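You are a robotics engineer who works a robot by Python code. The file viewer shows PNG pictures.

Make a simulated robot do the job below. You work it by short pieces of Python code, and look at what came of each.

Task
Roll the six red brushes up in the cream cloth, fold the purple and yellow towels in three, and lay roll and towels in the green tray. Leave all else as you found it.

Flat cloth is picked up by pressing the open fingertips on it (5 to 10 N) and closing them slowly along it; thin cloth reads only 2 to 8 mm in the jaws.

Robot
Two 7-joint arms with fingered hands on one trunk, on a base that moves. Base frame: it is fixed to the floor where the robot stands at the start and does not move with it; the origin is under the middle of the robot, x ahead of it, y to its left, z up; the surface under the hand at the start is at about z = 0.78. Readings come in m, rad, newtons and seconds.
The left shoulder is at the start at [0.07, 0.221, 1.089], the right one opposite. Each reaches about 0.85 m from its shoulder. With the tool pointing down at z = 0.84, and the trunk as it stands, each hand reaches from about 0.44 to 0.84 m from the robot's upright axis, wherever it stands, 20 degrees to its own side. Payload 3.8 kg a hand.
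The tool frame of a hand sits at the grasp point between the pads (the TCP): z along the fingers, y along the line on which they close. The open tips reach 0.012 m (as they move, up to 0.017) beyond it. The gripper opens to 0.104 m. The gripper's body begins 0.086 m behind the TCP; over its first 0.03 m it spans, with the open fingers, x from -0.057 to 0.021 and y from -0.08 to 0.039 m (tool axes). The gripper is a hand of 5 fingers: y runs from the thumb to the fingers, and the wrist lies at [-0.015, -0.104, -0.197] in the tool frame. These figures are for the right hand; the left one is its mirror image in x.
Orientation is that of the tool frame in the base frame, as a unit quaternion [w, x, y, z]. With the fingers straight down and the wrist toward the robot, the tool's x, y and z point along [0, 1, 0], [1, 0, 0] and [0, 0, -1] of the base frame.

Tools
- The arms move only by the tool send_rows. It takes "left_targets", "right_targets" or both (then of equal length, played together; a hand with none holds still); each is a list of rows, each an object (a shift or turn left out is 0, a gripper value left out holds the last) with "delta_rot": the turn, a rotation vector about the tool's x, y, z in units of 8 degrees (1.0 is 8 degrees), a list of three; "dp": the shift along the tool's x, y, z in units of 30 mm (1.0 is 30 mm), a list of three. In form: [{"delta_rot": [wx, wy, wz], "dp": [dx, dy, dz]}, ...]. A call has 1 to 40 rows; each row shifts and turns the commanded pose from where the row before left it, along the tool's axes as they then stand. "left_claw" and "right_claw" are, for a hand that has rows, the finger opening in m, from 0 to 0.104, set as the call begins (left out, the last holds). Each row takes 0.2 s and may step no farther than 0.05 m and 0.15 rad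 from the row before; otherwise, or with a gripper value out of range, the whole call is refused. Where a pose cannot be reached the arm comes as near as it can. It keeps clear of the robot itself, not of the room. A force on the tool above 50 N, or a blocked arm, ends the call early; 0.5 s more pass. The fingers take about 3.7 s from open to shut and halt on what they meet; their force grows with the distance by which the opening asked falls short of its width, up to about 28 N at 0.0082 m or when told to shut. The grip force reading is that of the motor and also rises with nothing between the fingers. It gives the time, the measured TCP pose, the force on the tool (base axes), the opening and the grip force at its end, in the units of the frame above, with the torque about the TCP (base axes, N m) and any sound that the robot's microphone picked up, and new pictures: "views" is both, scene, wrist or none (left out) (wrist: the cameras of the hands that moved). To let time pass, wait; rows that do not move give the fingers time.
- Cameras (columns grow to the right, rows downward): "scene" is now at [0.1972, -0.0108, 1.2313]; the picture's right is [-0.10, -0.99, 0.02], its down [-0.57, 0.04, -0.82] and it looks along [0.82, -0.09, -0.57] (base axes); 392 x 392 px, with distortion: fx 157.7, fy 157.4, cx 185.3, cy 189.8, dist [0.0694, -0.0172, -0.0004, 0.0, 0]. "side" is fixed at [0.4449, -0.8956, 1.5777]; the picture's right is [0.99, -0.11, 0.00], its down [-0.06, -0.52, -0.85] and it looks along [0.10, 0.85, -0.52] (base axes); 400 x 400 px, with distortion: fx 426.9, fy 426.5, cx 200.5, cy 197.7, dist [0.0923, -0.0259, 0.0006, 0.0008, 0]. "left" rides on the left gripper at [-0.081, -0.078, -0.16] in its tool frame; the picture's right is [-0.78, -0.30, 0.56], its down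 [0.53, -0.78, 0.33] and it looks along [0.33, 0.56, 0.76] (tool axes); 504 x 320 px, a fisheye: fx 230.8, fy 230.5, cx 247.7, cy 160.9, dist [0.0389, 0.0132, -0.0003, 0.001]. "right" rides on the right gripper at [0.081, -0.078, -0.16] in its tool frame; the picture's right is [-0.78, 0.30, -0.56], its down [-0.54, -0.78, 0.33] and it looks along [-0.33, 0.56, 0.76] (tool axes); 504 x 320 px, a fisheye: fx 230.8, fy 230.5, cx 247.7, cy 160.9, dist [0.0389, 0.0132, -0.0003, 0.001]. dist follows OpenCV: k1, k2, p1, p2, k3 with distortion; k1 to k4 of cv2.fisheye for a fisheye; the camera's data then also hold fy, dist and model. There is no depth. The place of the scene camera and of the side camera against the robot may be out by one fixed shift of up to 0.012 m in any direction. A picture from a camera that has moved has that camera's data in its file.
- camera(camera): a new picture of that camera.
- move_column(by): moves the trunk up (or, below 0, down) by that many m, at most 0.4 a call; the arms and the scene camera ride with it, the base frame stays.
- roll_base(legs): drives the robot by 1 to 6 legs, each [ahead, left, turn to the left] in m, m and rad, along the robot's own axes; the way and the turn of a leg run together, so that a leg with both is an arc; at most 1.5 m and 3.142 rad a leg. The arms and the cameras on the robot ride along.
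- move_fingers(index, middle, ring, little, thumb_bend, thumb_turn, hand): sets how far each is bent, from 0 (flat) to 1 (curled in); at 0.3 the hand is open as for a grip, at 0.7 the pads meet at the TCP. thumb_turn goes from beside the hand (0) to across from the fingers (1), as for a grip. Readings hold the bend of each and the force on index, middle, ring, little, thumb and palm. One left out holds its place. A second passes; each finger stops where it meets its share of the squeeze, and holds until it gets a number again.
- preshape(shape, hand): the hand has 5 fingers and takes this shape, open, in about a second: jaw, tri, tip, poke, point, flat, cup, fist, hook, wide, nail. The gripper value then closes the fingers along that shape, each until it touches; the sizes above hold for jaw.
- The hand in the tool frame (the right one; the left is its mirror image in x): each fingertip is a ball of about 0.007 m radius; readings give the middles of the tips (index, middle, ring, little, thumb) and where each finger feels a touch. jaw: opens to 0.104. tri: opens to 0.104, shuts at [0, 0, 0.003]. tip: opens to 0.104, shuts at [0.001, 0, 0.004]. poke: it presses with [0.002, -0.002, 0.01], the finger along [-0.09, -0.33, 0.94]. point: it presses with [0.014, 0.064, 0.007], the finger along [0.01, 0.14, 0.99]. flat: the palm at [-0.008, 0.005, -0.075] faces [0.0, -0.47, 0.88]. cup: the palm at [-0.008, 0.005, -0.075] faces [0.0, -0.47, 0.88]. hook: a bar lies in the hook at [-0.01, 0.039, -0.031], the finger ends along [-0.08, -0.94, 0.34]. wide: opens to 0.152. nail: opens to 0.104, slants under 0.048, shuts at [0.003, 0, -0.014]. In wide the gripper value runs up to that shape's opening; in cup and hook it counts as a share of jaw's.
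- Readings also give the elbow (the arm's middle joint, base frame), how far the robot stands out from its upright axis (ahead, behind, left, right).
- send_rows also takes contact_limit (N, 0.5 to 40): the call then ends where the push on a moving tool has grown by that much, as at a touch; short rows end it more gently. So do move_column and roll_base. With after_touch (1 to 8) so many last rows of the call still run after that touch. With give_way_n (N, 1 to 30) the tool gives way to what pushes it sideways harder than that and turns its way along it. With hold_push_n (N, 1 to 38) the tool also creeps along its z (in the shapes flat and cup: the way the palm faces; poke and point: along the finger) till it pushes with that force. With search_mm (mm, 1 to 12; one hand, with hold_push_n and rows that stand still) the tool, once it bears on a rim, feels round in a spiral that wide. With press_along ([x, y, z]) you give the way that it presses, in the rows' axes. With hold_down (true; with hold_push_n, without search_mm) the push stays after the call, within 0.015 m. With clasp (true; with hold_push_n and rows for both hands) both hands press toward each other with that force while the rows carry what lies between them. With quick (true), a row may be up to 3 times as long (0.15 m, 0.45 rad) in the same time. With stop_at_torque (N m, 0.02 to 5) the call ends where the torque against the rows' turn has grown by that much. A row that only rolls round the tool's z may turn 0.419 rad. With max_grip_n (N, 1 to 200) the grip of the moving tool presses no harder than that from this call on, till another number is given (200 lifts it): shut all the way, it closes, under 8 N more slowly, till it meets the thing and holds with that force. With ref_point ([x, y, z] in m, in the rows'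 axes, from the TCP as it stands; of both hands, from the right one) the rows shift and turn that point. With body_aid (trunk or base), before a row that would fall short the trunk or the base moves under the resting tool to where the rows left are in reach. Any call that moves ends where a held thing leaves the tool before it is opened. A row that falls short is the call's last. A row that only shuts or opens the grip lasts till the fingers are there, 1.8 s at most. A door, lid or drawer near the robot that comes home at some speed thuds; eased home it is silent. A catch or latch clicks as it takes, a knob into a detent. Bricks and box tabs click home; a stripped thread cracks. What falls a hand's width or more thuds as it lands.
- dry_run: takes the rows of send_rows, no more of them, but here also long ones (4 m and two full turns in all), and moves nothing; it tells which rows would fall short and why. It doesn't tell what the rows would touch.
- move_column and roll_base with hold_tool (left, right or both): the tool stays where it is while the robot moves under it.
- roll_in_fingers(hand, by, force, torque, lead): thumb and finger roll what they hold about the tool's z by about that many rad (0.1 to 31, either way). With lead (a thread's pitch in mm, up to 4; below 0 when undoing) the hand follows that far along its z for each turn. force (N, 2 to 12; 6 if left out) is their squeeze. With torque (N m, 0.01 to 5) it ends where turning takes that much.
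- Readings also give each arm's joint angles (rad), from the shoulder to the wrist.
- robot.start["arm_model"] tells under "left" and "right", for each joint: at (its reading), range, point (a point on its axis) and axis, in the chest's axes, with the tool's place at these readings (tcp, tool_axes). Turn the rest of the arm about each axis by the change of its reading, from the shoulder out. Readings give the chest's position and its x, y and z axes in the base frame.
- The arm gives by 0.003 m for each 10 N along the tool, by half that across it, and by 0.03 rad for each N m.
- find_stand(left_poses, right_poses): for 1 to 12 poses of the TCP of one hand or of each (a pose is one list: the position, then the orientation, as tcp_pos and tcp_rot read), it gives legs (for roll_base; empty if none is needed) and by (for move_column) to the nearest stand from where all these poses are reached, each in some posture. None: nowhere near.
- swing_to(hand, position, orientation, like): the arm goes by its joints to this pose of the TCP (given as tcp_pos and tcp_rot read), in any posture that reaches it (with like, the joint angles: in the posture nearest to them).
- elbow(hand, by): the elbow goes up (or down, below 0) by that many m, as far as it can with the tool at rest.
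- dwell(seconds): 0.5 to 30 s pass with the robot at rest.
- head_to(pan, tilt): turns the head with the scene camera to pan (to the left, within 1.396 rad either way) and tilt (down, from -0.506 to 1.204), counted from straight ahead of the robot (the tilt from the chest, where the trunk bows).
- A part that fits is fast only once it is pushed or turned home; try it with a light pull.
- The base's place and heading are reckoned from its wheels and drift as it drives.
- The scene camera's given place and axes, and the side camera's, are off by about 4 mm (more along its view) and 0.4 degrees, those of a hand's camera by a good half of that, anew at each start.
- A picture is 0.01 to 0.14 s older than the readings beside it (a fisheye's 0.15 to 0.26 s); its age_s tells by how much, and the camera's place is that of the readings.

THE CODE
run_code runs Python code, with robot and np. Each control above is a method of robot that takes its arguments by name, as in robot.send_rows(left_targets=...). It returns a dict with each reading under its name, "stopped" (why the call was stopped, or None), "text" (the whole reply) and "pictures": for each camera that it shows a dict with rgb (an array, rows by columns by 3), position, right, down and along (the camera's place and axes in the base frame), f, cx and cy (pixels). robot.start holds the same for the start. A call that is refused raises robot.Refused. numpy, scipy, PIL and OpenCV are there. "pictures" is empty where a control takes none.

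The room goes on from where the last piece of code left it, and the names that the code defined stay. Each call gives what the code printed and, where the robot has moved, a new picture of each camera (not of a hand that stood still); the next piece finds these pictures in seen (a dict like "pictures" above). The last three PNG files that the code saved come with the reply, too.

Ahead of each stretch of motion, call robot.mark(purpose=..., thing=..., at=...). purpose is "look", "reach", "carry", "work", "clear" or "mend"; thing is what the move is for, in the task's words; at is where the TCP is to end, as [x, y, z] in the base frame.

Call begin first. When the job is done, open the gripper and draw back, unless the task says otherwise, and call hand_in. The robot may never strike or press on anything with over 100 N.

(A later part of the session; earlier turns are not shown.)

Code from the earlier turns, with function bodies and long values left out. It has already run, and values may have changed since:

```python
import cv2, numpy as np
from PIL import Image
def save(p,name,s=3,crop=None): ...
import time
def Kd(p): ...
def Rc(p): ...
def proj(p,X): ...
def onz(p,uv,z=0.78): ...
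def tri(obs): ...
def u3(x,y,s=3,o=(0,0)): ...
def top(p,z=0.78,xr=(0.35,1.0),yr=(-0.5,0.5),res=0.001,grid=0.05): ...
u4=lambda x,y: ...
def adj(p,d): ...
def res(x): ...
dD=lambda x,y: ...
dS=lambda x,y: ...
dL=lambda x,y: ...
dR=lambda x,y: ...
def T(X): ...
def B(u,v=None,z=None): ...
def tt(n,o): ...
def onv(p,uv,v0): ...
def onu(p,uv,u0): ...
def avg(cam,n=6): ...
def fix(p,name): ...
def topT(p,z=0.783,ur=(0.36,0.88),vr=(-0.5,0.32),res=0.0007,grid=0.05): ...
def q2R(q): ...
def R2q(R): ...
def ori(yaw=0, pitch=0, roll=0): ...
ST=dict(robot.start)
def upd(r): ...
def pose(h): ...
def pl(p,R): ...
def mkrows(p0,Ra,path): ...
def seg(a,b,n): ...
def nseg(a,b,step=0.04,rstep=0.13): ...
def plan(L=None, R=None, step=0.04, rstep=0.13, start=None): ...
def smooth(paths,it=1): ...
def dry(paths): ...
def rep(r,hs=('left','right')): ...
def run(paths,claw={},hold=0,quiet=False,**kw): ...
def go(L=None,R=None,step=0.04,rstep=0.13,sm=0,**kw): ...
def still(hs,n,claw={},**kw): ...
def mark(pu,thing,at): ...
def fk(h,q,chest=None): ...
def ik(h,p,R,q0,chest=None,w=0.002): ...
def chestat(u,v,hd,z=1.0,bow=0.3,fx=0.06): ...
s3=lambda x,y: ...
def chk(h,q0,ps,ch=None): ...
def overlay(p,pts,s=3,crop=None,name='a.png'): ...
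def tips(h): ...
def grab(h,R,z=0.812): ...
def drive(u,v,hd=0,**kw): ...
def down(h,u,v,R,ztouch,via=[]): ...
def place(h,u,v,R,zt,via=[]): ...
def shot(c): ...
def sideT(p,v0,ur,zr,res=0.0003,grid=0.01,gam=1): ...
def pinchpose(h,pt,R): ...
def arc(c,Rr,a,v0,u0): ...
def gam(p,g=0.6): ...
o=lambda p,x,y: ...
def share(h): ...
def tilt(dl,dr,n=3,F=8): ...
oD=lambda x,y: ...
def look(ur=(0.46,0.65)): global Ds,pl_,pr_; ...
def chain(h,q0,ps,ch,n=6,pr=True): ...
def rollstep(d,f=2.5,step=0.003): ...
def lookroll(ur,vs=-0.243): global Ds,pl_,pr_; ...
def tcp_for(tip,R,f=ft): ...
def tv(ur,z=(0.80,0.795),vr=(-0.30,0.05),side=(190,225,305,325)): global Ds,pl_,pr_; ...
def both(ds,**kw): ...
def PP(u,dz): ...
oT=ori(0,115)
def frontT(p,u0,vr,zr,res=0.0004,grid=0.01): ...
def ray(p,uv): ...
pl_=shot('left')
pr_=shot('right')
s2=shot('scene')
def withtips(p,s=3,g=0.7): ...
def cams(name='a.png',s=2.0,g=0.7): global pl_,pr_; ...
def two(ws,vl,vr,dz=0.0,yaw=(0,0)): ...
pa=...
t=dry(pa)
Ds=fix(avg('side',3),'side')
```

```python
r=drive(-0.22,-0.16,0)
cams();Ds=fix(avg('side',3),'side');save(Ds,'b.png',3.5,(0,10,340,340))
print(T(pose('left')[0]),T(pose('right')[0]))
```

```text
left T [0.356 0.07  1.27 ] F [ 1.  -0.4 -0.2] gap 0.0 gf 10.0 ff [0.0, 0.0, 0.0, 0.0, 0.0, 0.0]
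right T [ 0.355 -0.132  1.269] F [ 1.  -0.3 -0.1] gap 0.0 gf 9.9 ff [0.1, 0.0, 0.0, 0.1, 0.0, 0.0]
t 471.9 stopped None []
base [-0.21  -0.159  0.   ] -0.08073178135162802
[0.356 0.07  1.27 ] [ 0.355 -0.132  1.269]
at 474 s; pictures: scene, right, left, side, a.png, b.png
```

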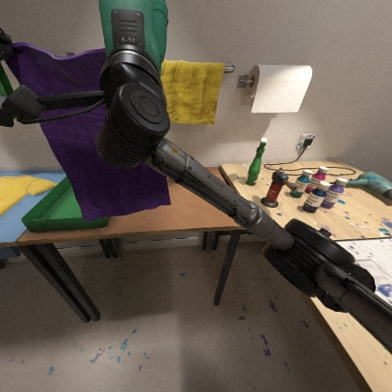

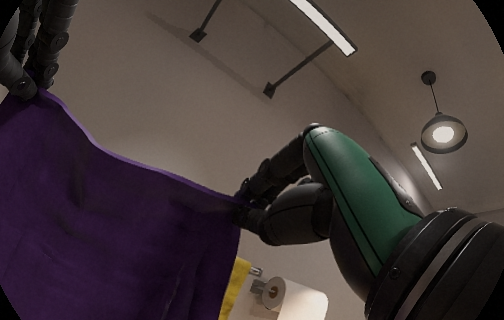

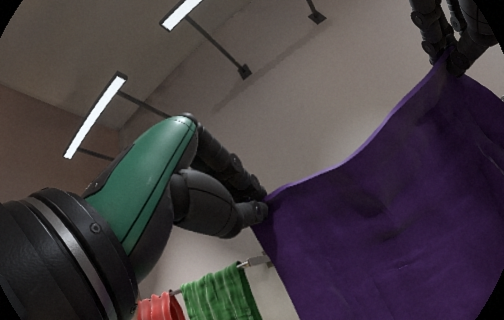

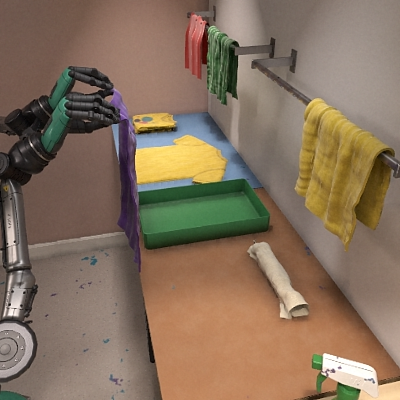

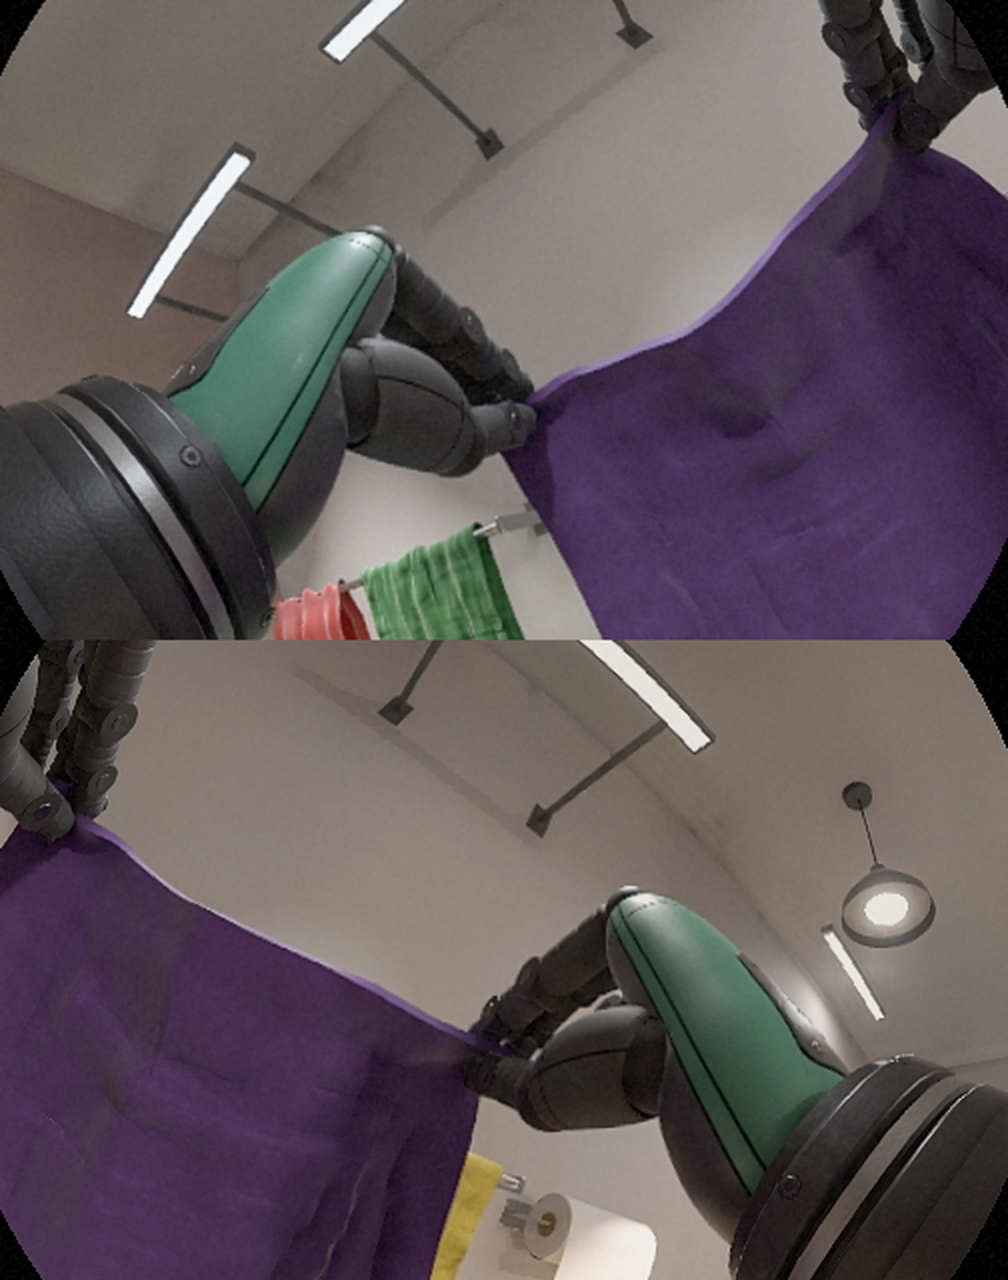

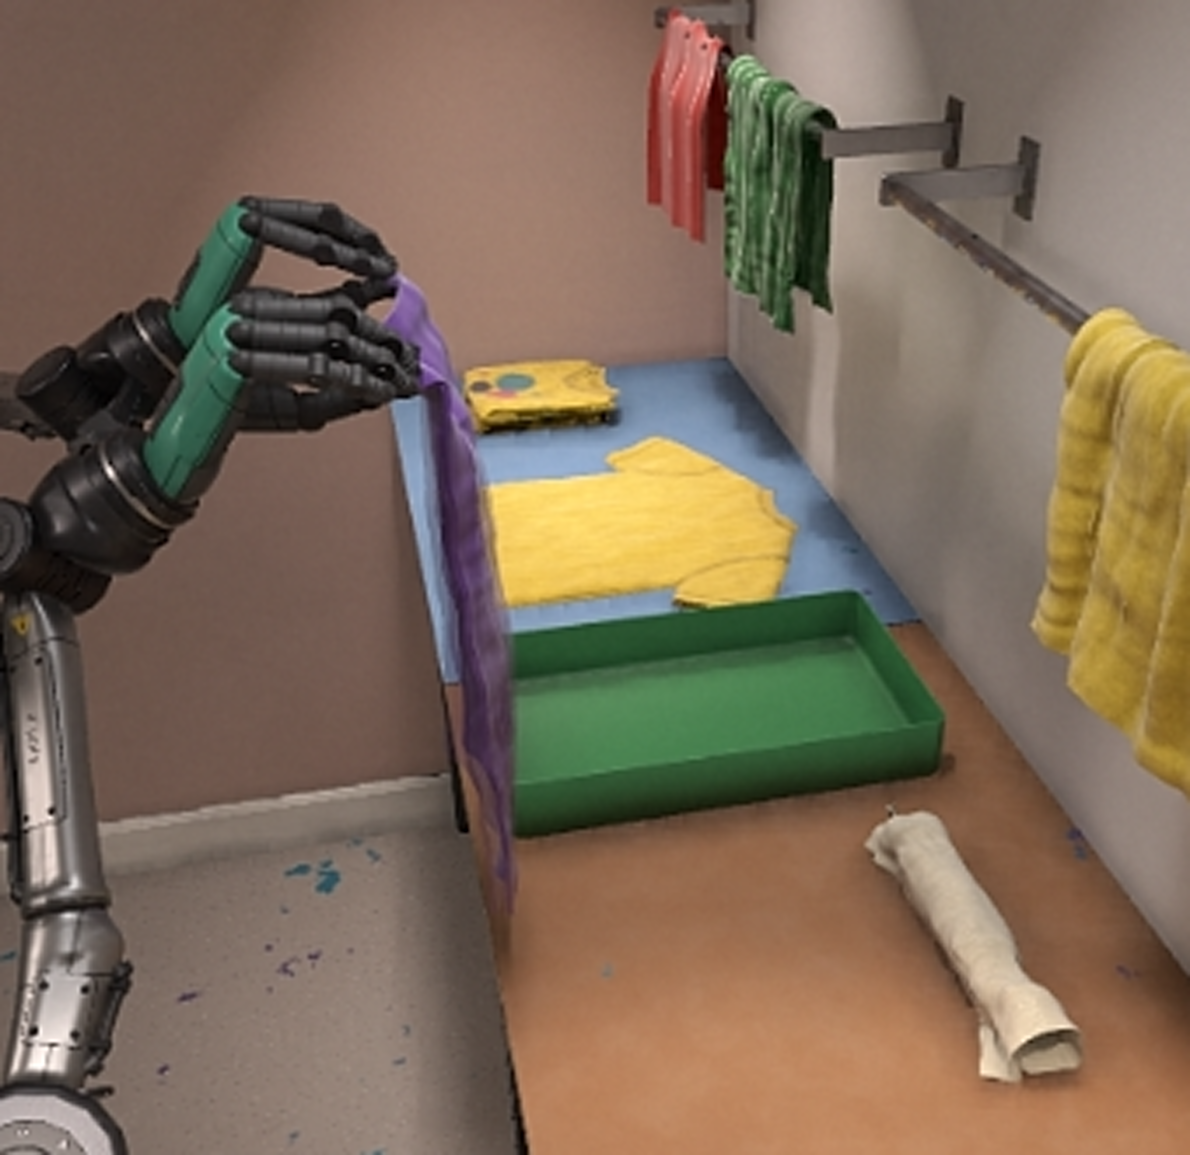

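```python
time.sleep(1.0)
sc=shot('scene');Ds=shot('side')
save(gam(sc,0.8),'a.png',5,(10,130,260,300))
Image.fromarray(np.hstack([frontT(gam(sc,0.8),0.385,(-0.2,0.14),(0.76,0.92),0.0004),sideT(Ds,-0.155,(0.33,0.45),(0.76,0.92),0.0004,0.01)])).save('b.png')
Image.fromarray(np.hstack([topT(gam(sc,0.8),0.783,(0.33,0.88),(-0.55,0.1),0.001,0.05),topT(Ds,0.783,(0.33,0.88),(-0.55,0.1),0.001,0.05)])).save('c.png')
```

```text
at 478 s; pictures: a.png, b.png, c.png
```

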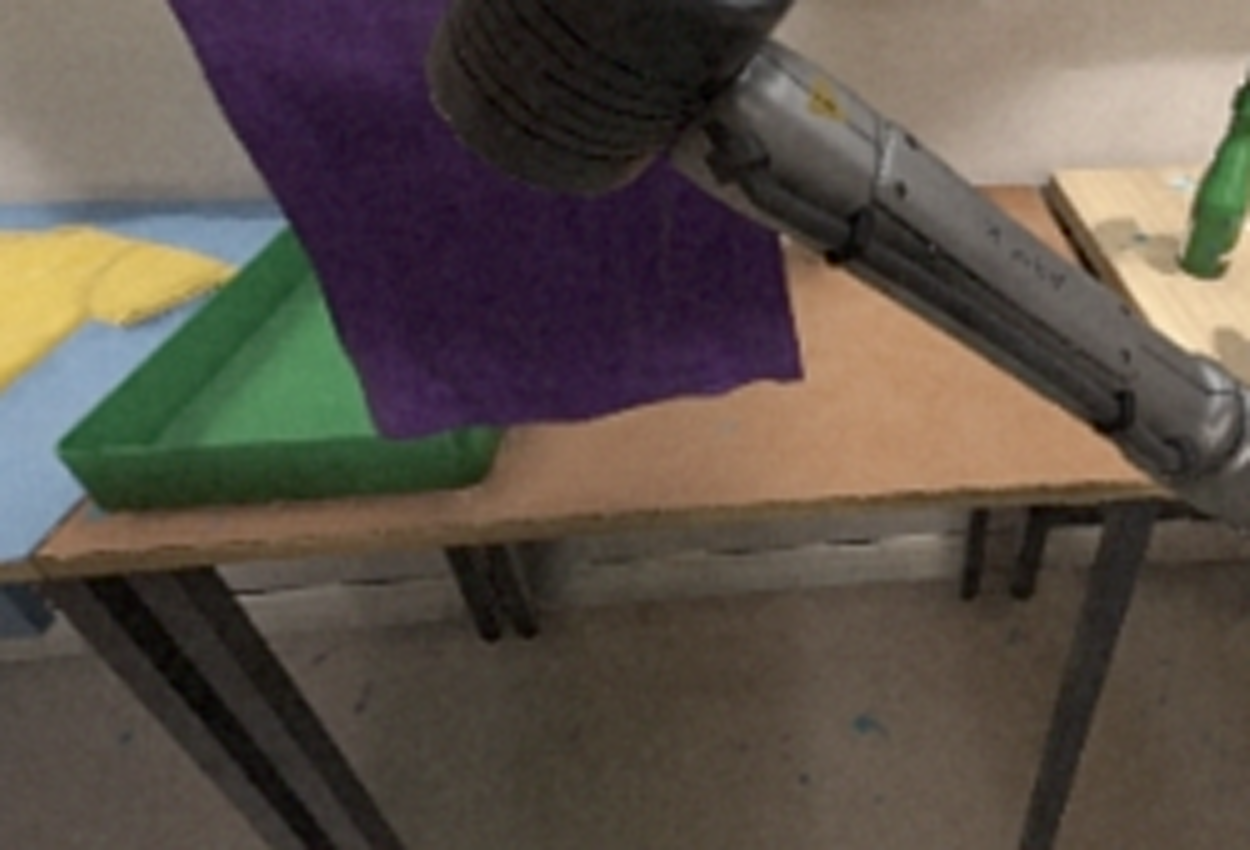

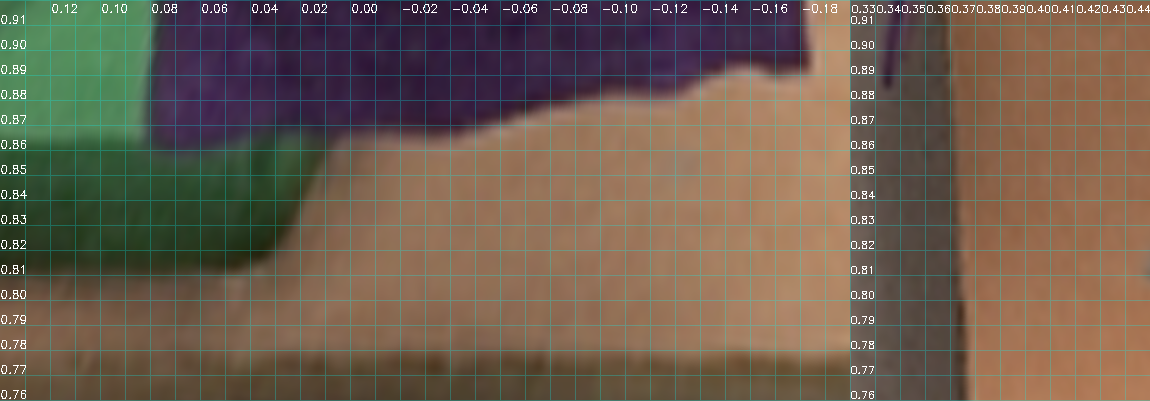

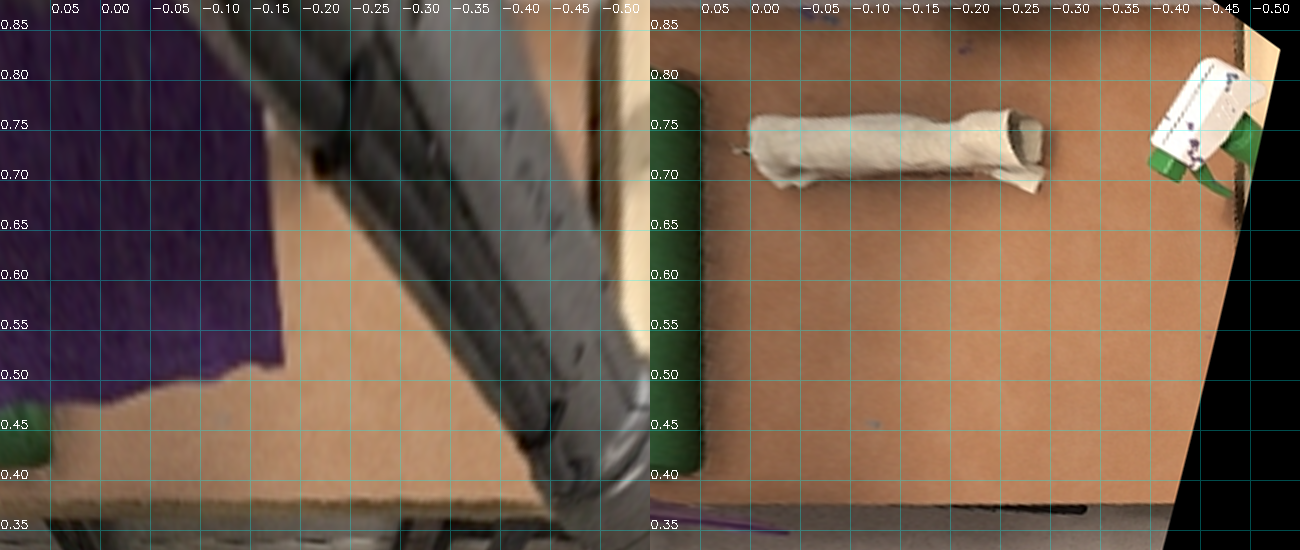

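```python
def pmask(im):
    a=im.astype(float);return (a[...,2]>a[...,1]*1.35+4)&(a[...,0]>a[...,1]*1.15+2)
out=[]
for i in range(10):
    s=fix(robot.camera(camera='scene')['pictures']['scene'],'scene');rr=robot.camera(camera='side');d=fix(rr['pictures']['side'],'side')
    F=frontT(s,0.37,(-0.25,0.15),(0.80,0.95),0.001,1.0);m=pmask(F)
    ys,xs=np.nonzero(m);iL=np.argmax(ys-xs*0.7);iR=np.argmax(ys+xs*0.7)
    md=pmask(d['rgb']);md[:150]=0;md[:,200:]=0;y2,x2=np.nonzero(md);j=np.argmax(y2)
    v=ray(d,(x2[j],y2[j]+0.5));P=T(d['position']);vv=T(v*1000)/1000;X=P+vv*(-0.17-P[1])/vv[1]
    print(rr.get('t'),'L',round(0.15-xs[iL]*.001,3),round(0.95-ys[iL]*.001,3),'R',round(0.15-xs[iR]*.001,3),round(0.95-ys[iR]*.001,3),'side R',X.round(3))
```

```text
None L 0.065 0.874 R -0.175 0.893 side R [ 0.345 -0.17   0.907]
None L 0.066 0.875 R -0.176 0.893 side R [ 0.345 -0.17   0.91 ]
None L 0.066 0.875 R -0.175 0.893 side R [ 0.345 -0.17   0.91 ]
None L 0.064 0.873 R -0.176 0.893 side R [ 0.345 -0.17   0.904]
None L 0.066 0.875 R -0.175 0.893 side R [ 0.345 -0.17   0.91 ]
None L 0.066 0.875 R -0.175 0.892 side R [ 0.345 -0.17   0.904]
None L 0.065 0.874 R -0.175 0.892 side R [ 0.345 -0.17   0.91 ]
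None L 0.062 0.873 R -0.175 0.892 side R [ 0.346 -0.17   0.913]
None L 0.067 0.876 R -0.175 0.892 side R [ 0.345 -0.17   0.907]
None L 0.063 0.873 R -0.175 0.893 side R [ 0.345 -0.17   0.907]
at 478 s; pictures: none, as the robot has not moved
```

```python
mark('work','purple towel',(0.36,-0.16,0.81))
vl,vr=-0.050,-0.260
L=[((0.43,0.0,1.262),ori(0,68),0.02),((0.495,vl,1.215),ori(0,50),0.02)];R=[((0.43,-0.207,1.252),ori(0,68),0.02),((0.495,vr,1.202),ori(0,50),0.02)]
pa=smooth(plan(L=L,R=R),1);t=dry(pa);print(len(pa['left']),t[:100])
test=plan(L=L+[((0.33,vl,1.04),ori(0,40)),((0.48,vl,0.92),ori(0,40)),((0.35,vl,0.81),ori(0,55))],R=R+[((0.33,vr,1.03),ori(0,40)),((0.48,vr,0.91),ori(0,40)),((0.35,vr,0.805),ori(0,55))]);print(dry(test)[:400])
if t.startswith('every'):
    r=run(pa);print(T(ST['left_elbow']),T(ST['right_elbow']))
cams();Ds=shot('side');save(Ds,'b.png',4,(60,40,340,370))
```

```text
11 every row is in reach
left fingertips at the last pose, as now bent (base frame): [[0.5, 0.007, 1.21
every row is in reach
left fingertips at the last pose, as now bent (base frame): [[0.357, -0.011, 0.809], [0.356, 0.005, 0.808], [0.35, 0.021, 0.81], [0.339, 0.036, 0.819], [0.35, -0.006, 0.798]]
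right fingertips at the last pose, as now bent (base frame): [[0.386, -0.207, 0.807], [0.386, -0.223, 0.806], [0.384, -0.242, 0.805], [0.377, -0.258, 0.814], [0.378, -0.214, 0.796]]
left T [ 0.494 -0.05   1.216] F [ 0.8 -0.5 -0.4] gap 0.0 gf 10.2 ff [0.1, 0.0, 0.0, 0.0, 0.0, 0.0]
right T [ 0.495 -0.261  1.203] F [ 0.4 -0.6  0.1] gap 0.0 gf 10.1 ff [0.1, 0.0, 0.0, 0.1, 0.0, 0.1]
t 480.7 stopped None ["left joints allow a turn about the tool's z of: [2.269, -2.094]", "right joints allow a turn about the tool's z of: [2.094, -2.269]"]
[0.101 0.218 1.148] [ 0.13  -0.459  1.017]
at 483 s; pictures: scene, right, left, side, a.png, b.png
```

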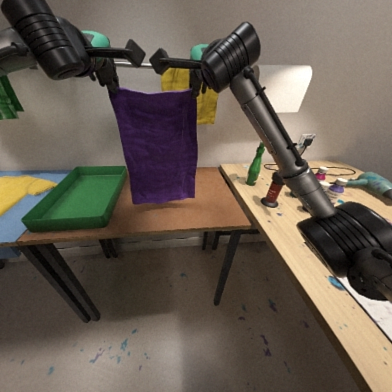

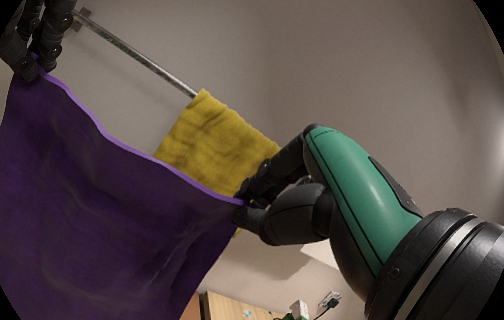

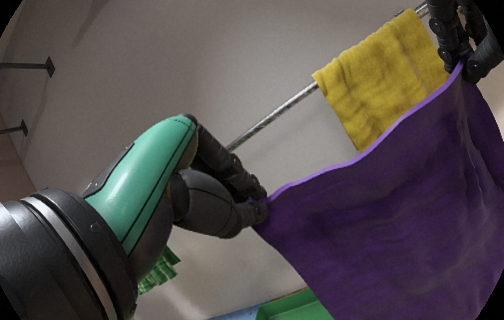

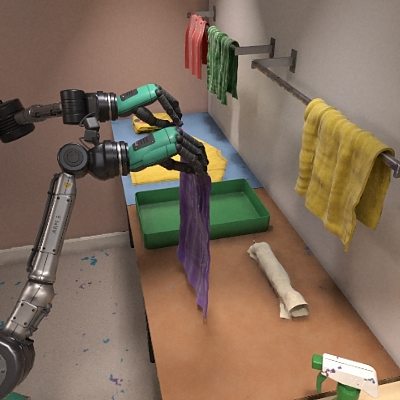

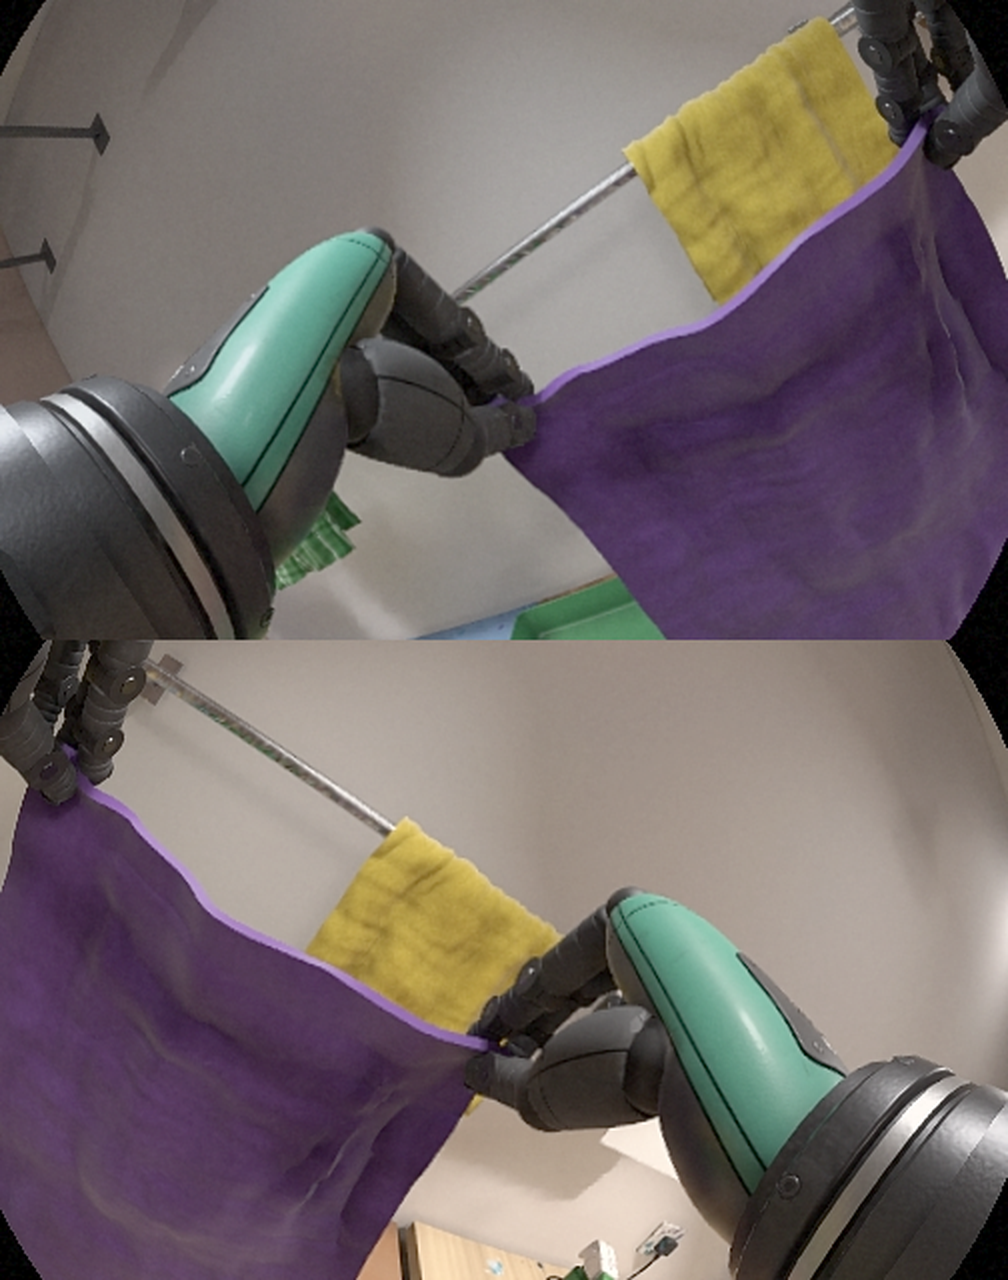

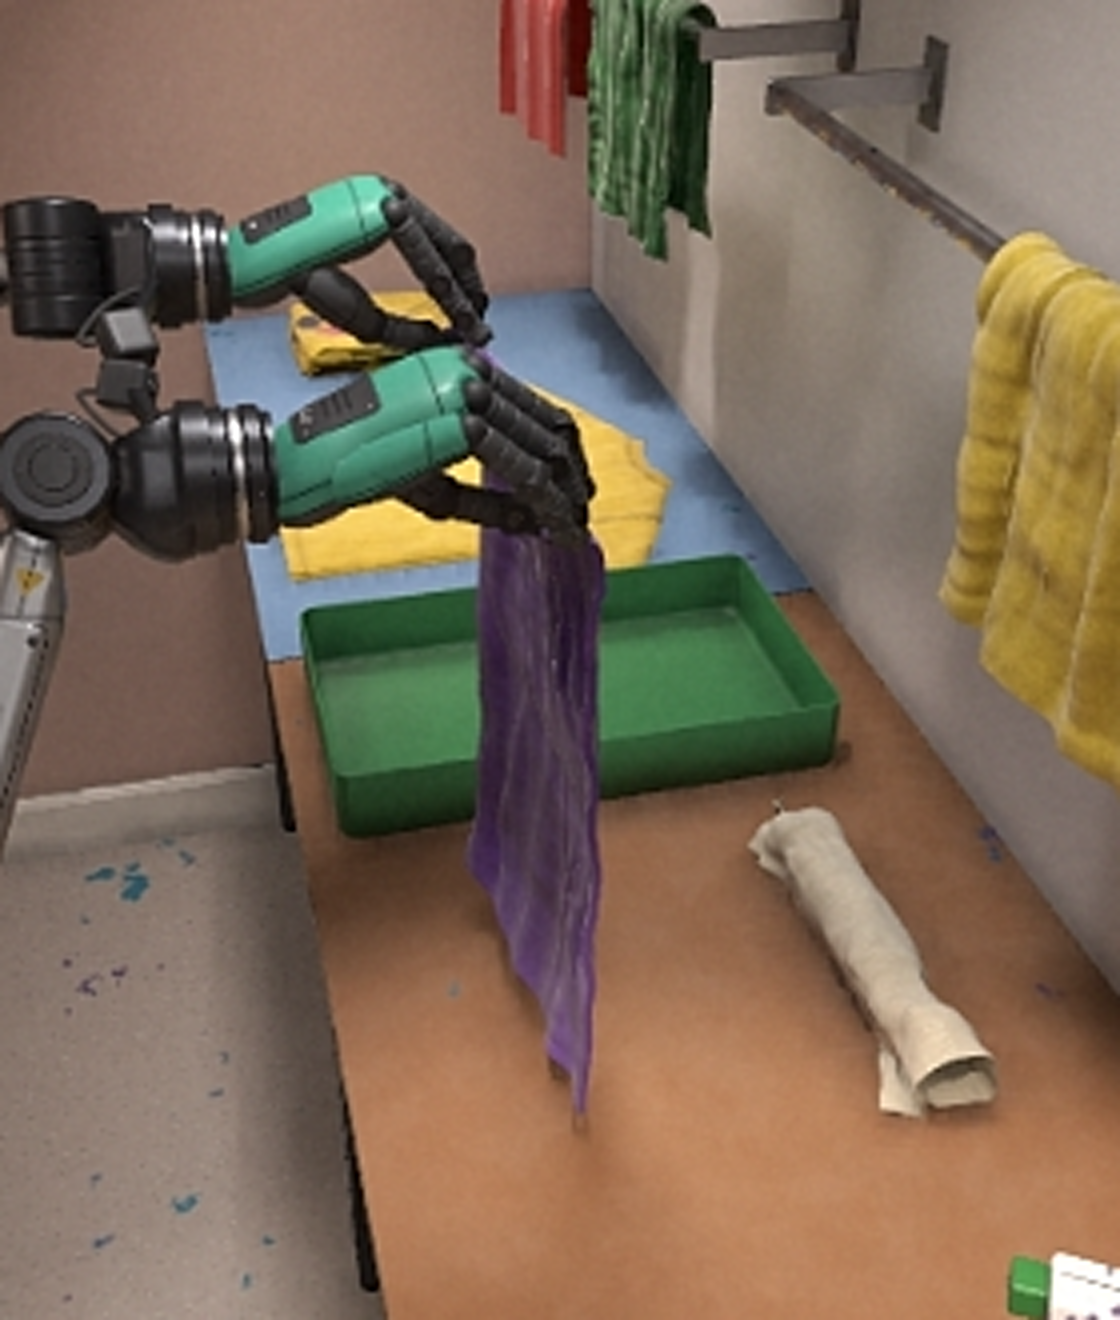

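```python
time.sleep(1.5)
sc=fix(avg('scene',3),'scene');Ds=fix(avg('side',3),'side')
Image.fromarray(frontT(gam(sc,0.8),0.505,(-0.33,0.02),(0.76,1.25),0.0005,0.01)).save('a.png')
save(gam(sc,0.8),'b.png',10,(115,165,215,235));save(Ds,'c.png',8,(160,235,230,335))
```

```text
at 483 s; pictures: a.png, b.png, c.png
```

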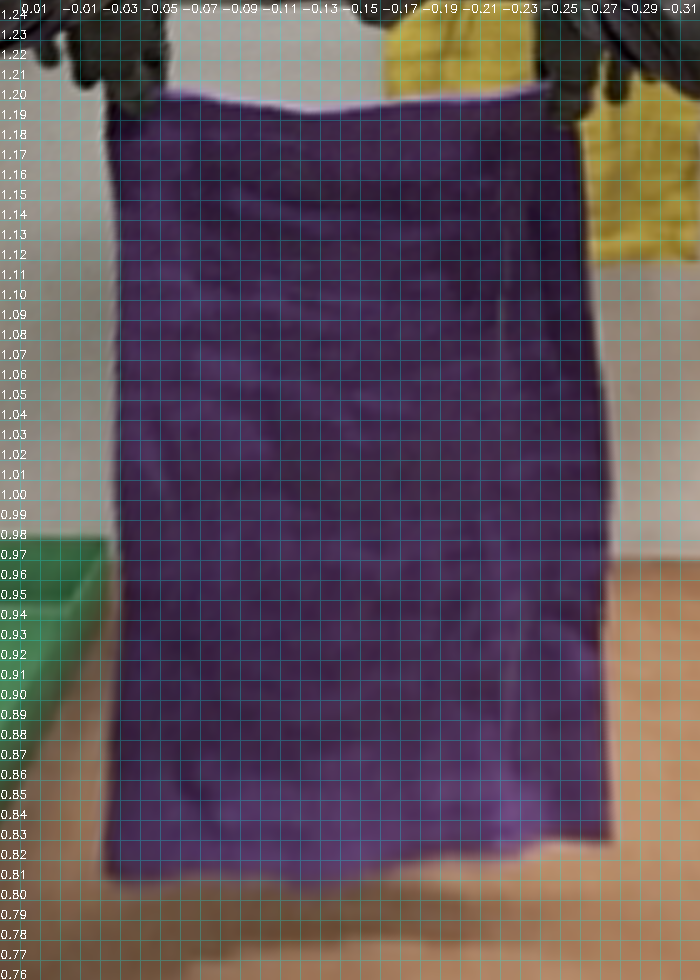

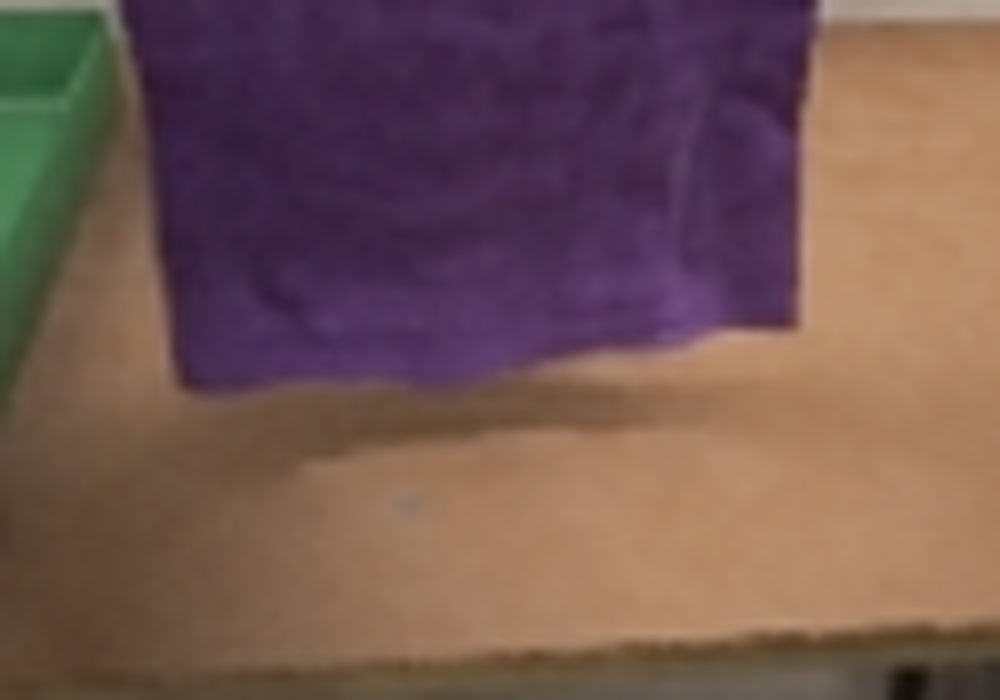

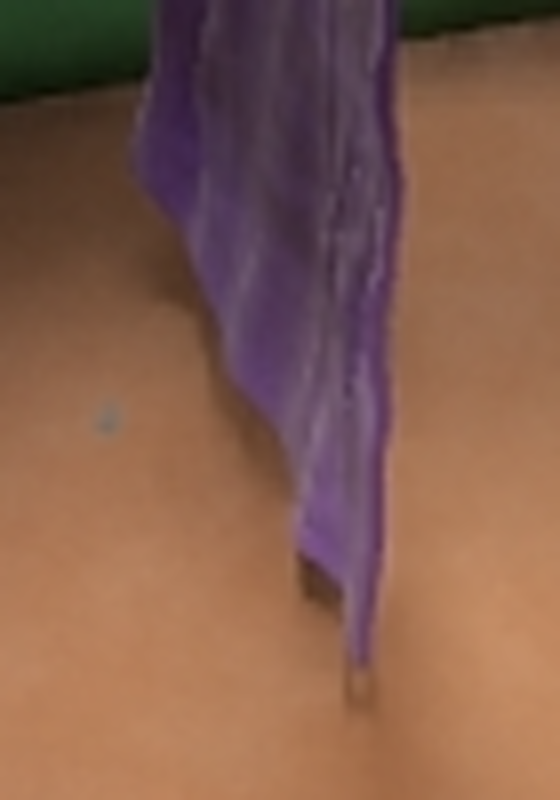

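```python
tt('R',[(sc,(194.2,197.3)),(Ds,(204.5,318))]);tt('L',[(sc,(132.5,203.5)),(Ds,(176,255.1))])
```

```text
R [ 0.532 -0.22   0.831] table [ 0.5   -0.285  0.831] [0.0018, 0.0018]
L [0.484 0.021 0.824] table [ 0.483 -0.04   0.824] [0.005, 0.005]
at 483 s; pictures: none, as the robot has not moved
```

```python
zl0,zr0=0.795,0.778
def fold(ws,vl,vr,step=0.015,du=0.0):
    return dict(L=[((w[0],vl,zl0+w[1]),ori(0,w[2]),step) for w in ws],R=[((w[0]+du,vr,zr0+w[1]),ori(0,w[2]),step) for w in ws])
pa=smooth(plan(**fold([(0.490,0.39,48),(0.478,0.377,47),(0.458,0.366,46),(0.352,0.263,40)],vl,vr)),1)
r=run(pa)
def views(ur=(0.30,0.55),vr_=(-0.33,0.02),z=0.787,side=(110,215,260,350),hand=False):
    global sc,Ds
    sc=fix(avg('scene',3),'scene');Ds=fix(avg('side',3),'side')
    ims=[topT(gam(sc,0.7),z,ur,vr_,0.0004,0.01),topT(gam(Ds,0.8),z,ur,vr_,0.0004,0.01)]
    Image.fromarray(np.vstack(ims)).save('a.png');save(gam(Ds,0.8),'b.png',7,side)
views()
```

```text
left T [ 0.352 -0.05   1.057] F [ 0.8 -0.2 -0.2] gap 0.0 gf 10.1 ff [0.0, 0.1, 0.0, 0.0, 0.1, 0.1]
right T [ 0.351 -0.26   1.041] F [ 0.7 -0.3  0.1] gap 0.0 gf 10.5 ff [0.0, 0.0, 0.0, 0.1, 0.1, 0.0]
t 486.8 stopped None ["left joints allow a turn about the tool's z of: [4.189, -1.571]", "right joints allow a turn about the tool's z of: [1.396, -4.363]"]
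at 488 s; pictures: scene, right, left, side, a.png, b.png
```

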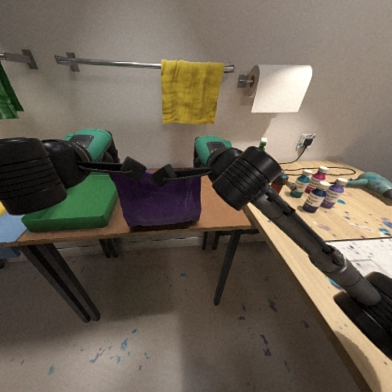

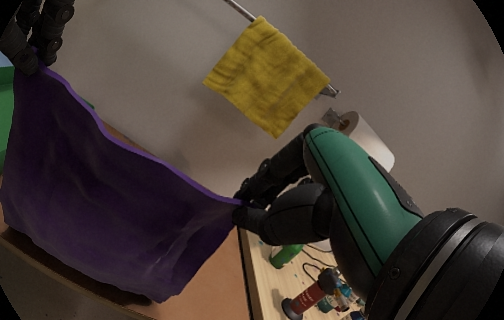

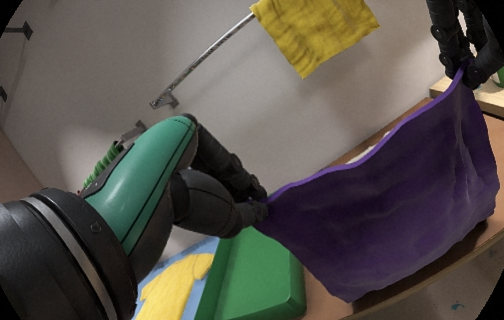

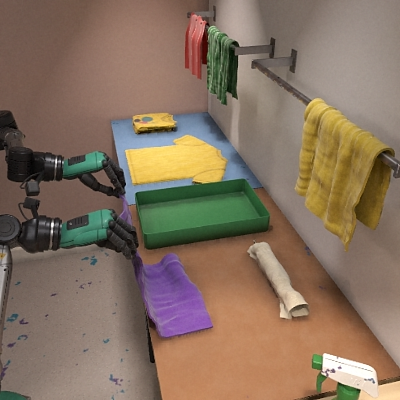

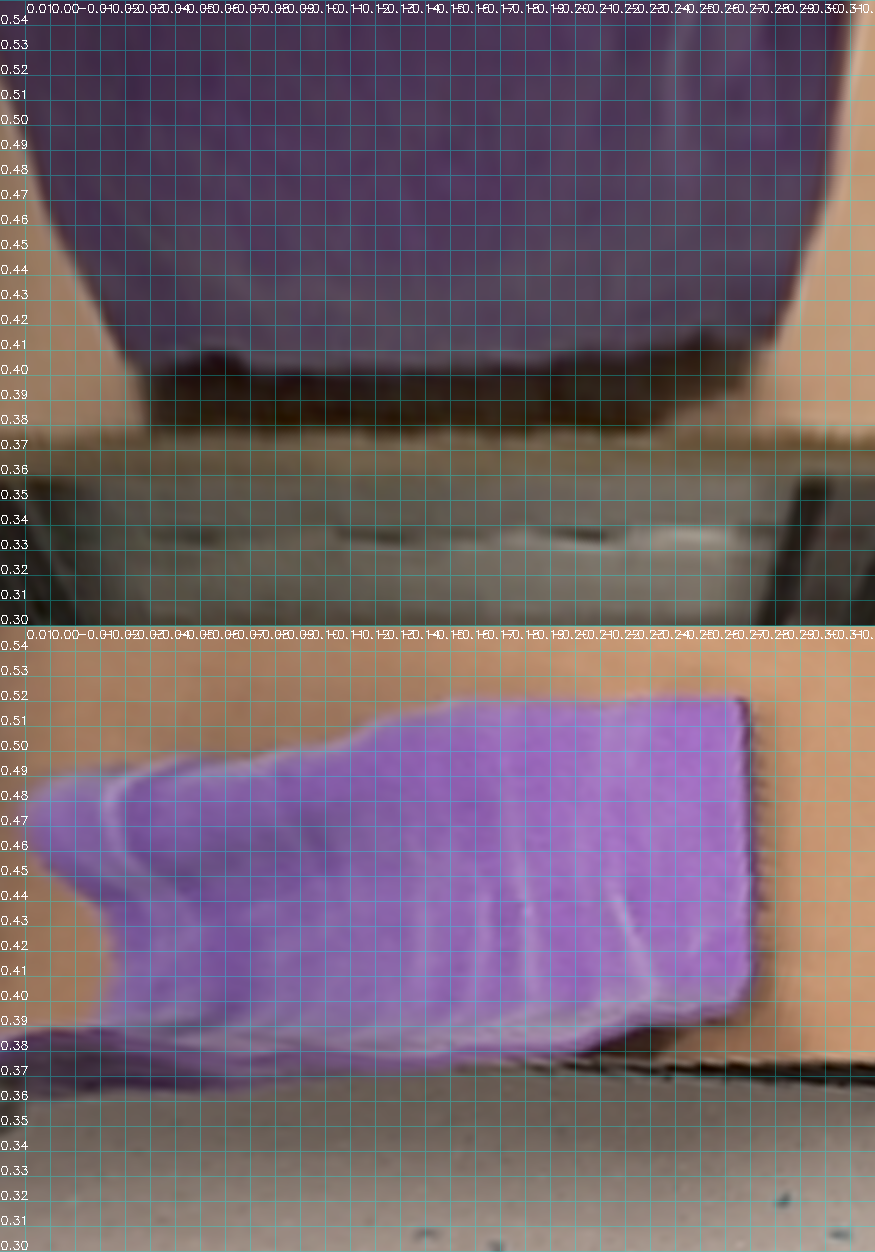

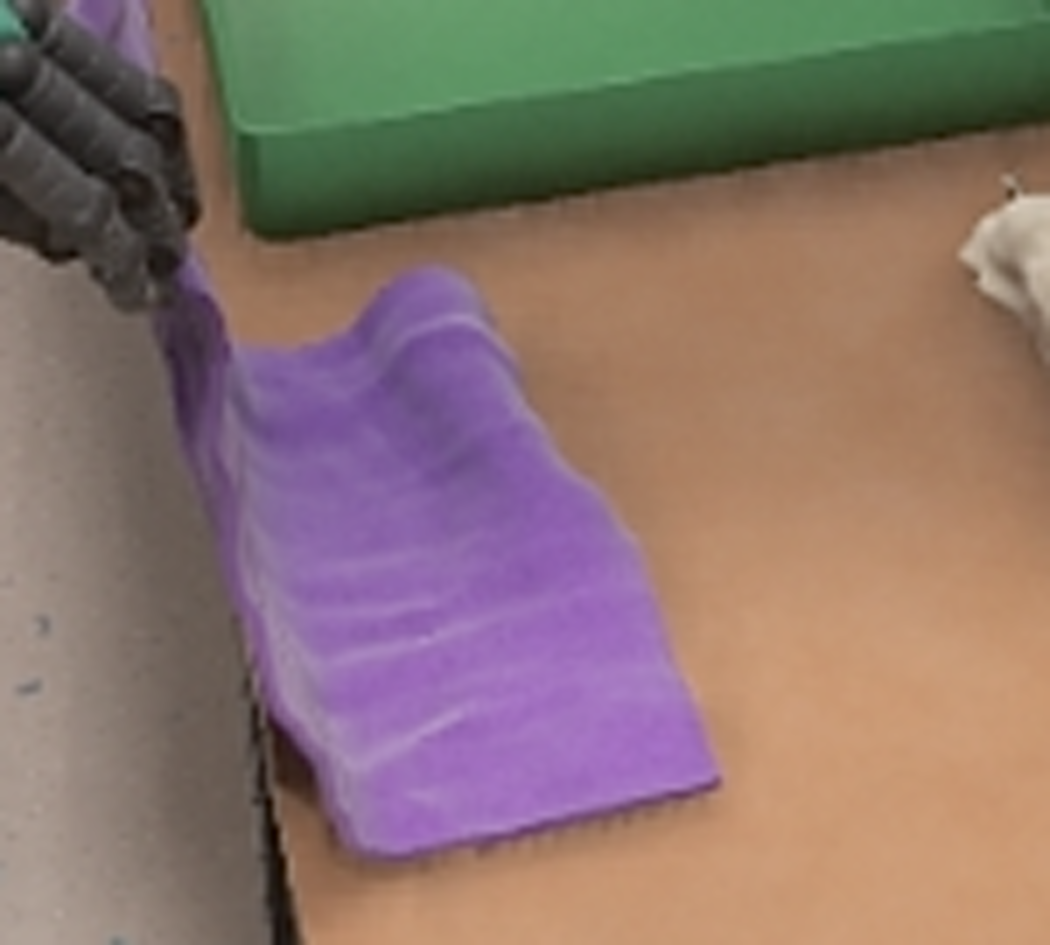

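```python
mark('mend','purple towel',(0.35,-0.155,1.10))
r=go(**fold([(0.350,0.305,40)],vl,vr,step=0.009))
views()
Image.fromarray(withtips(Ds,7,0.9)[130*7:280*7,60*7:200*7]).save('c.png')
```

```text
left T [ 0.349 -0.05   1.1  ] F [ 0.9 -0.4 -0.3] gap 0.0 gf 10.0 ff [0.0, 0.0, 0.0, 0.0, 0.0, 0.0]
right T [ 0.35  -0.26   1.083] F [ 0.6 -0.4  0. ] gap 0.0 gf 9.9 ff [0.1, 0.0, 0.1, 0.0, 0.0, 0.0]
t 489.1 stopped None ["left joints allow a turn about the tool's z of: [4.189, -1.571]", "right joints allow a turn about the tool's z of: [1.222, -4.189]"]
at 490 s; pictures: scene, right, left, side, a.png, b.png, c.png
```

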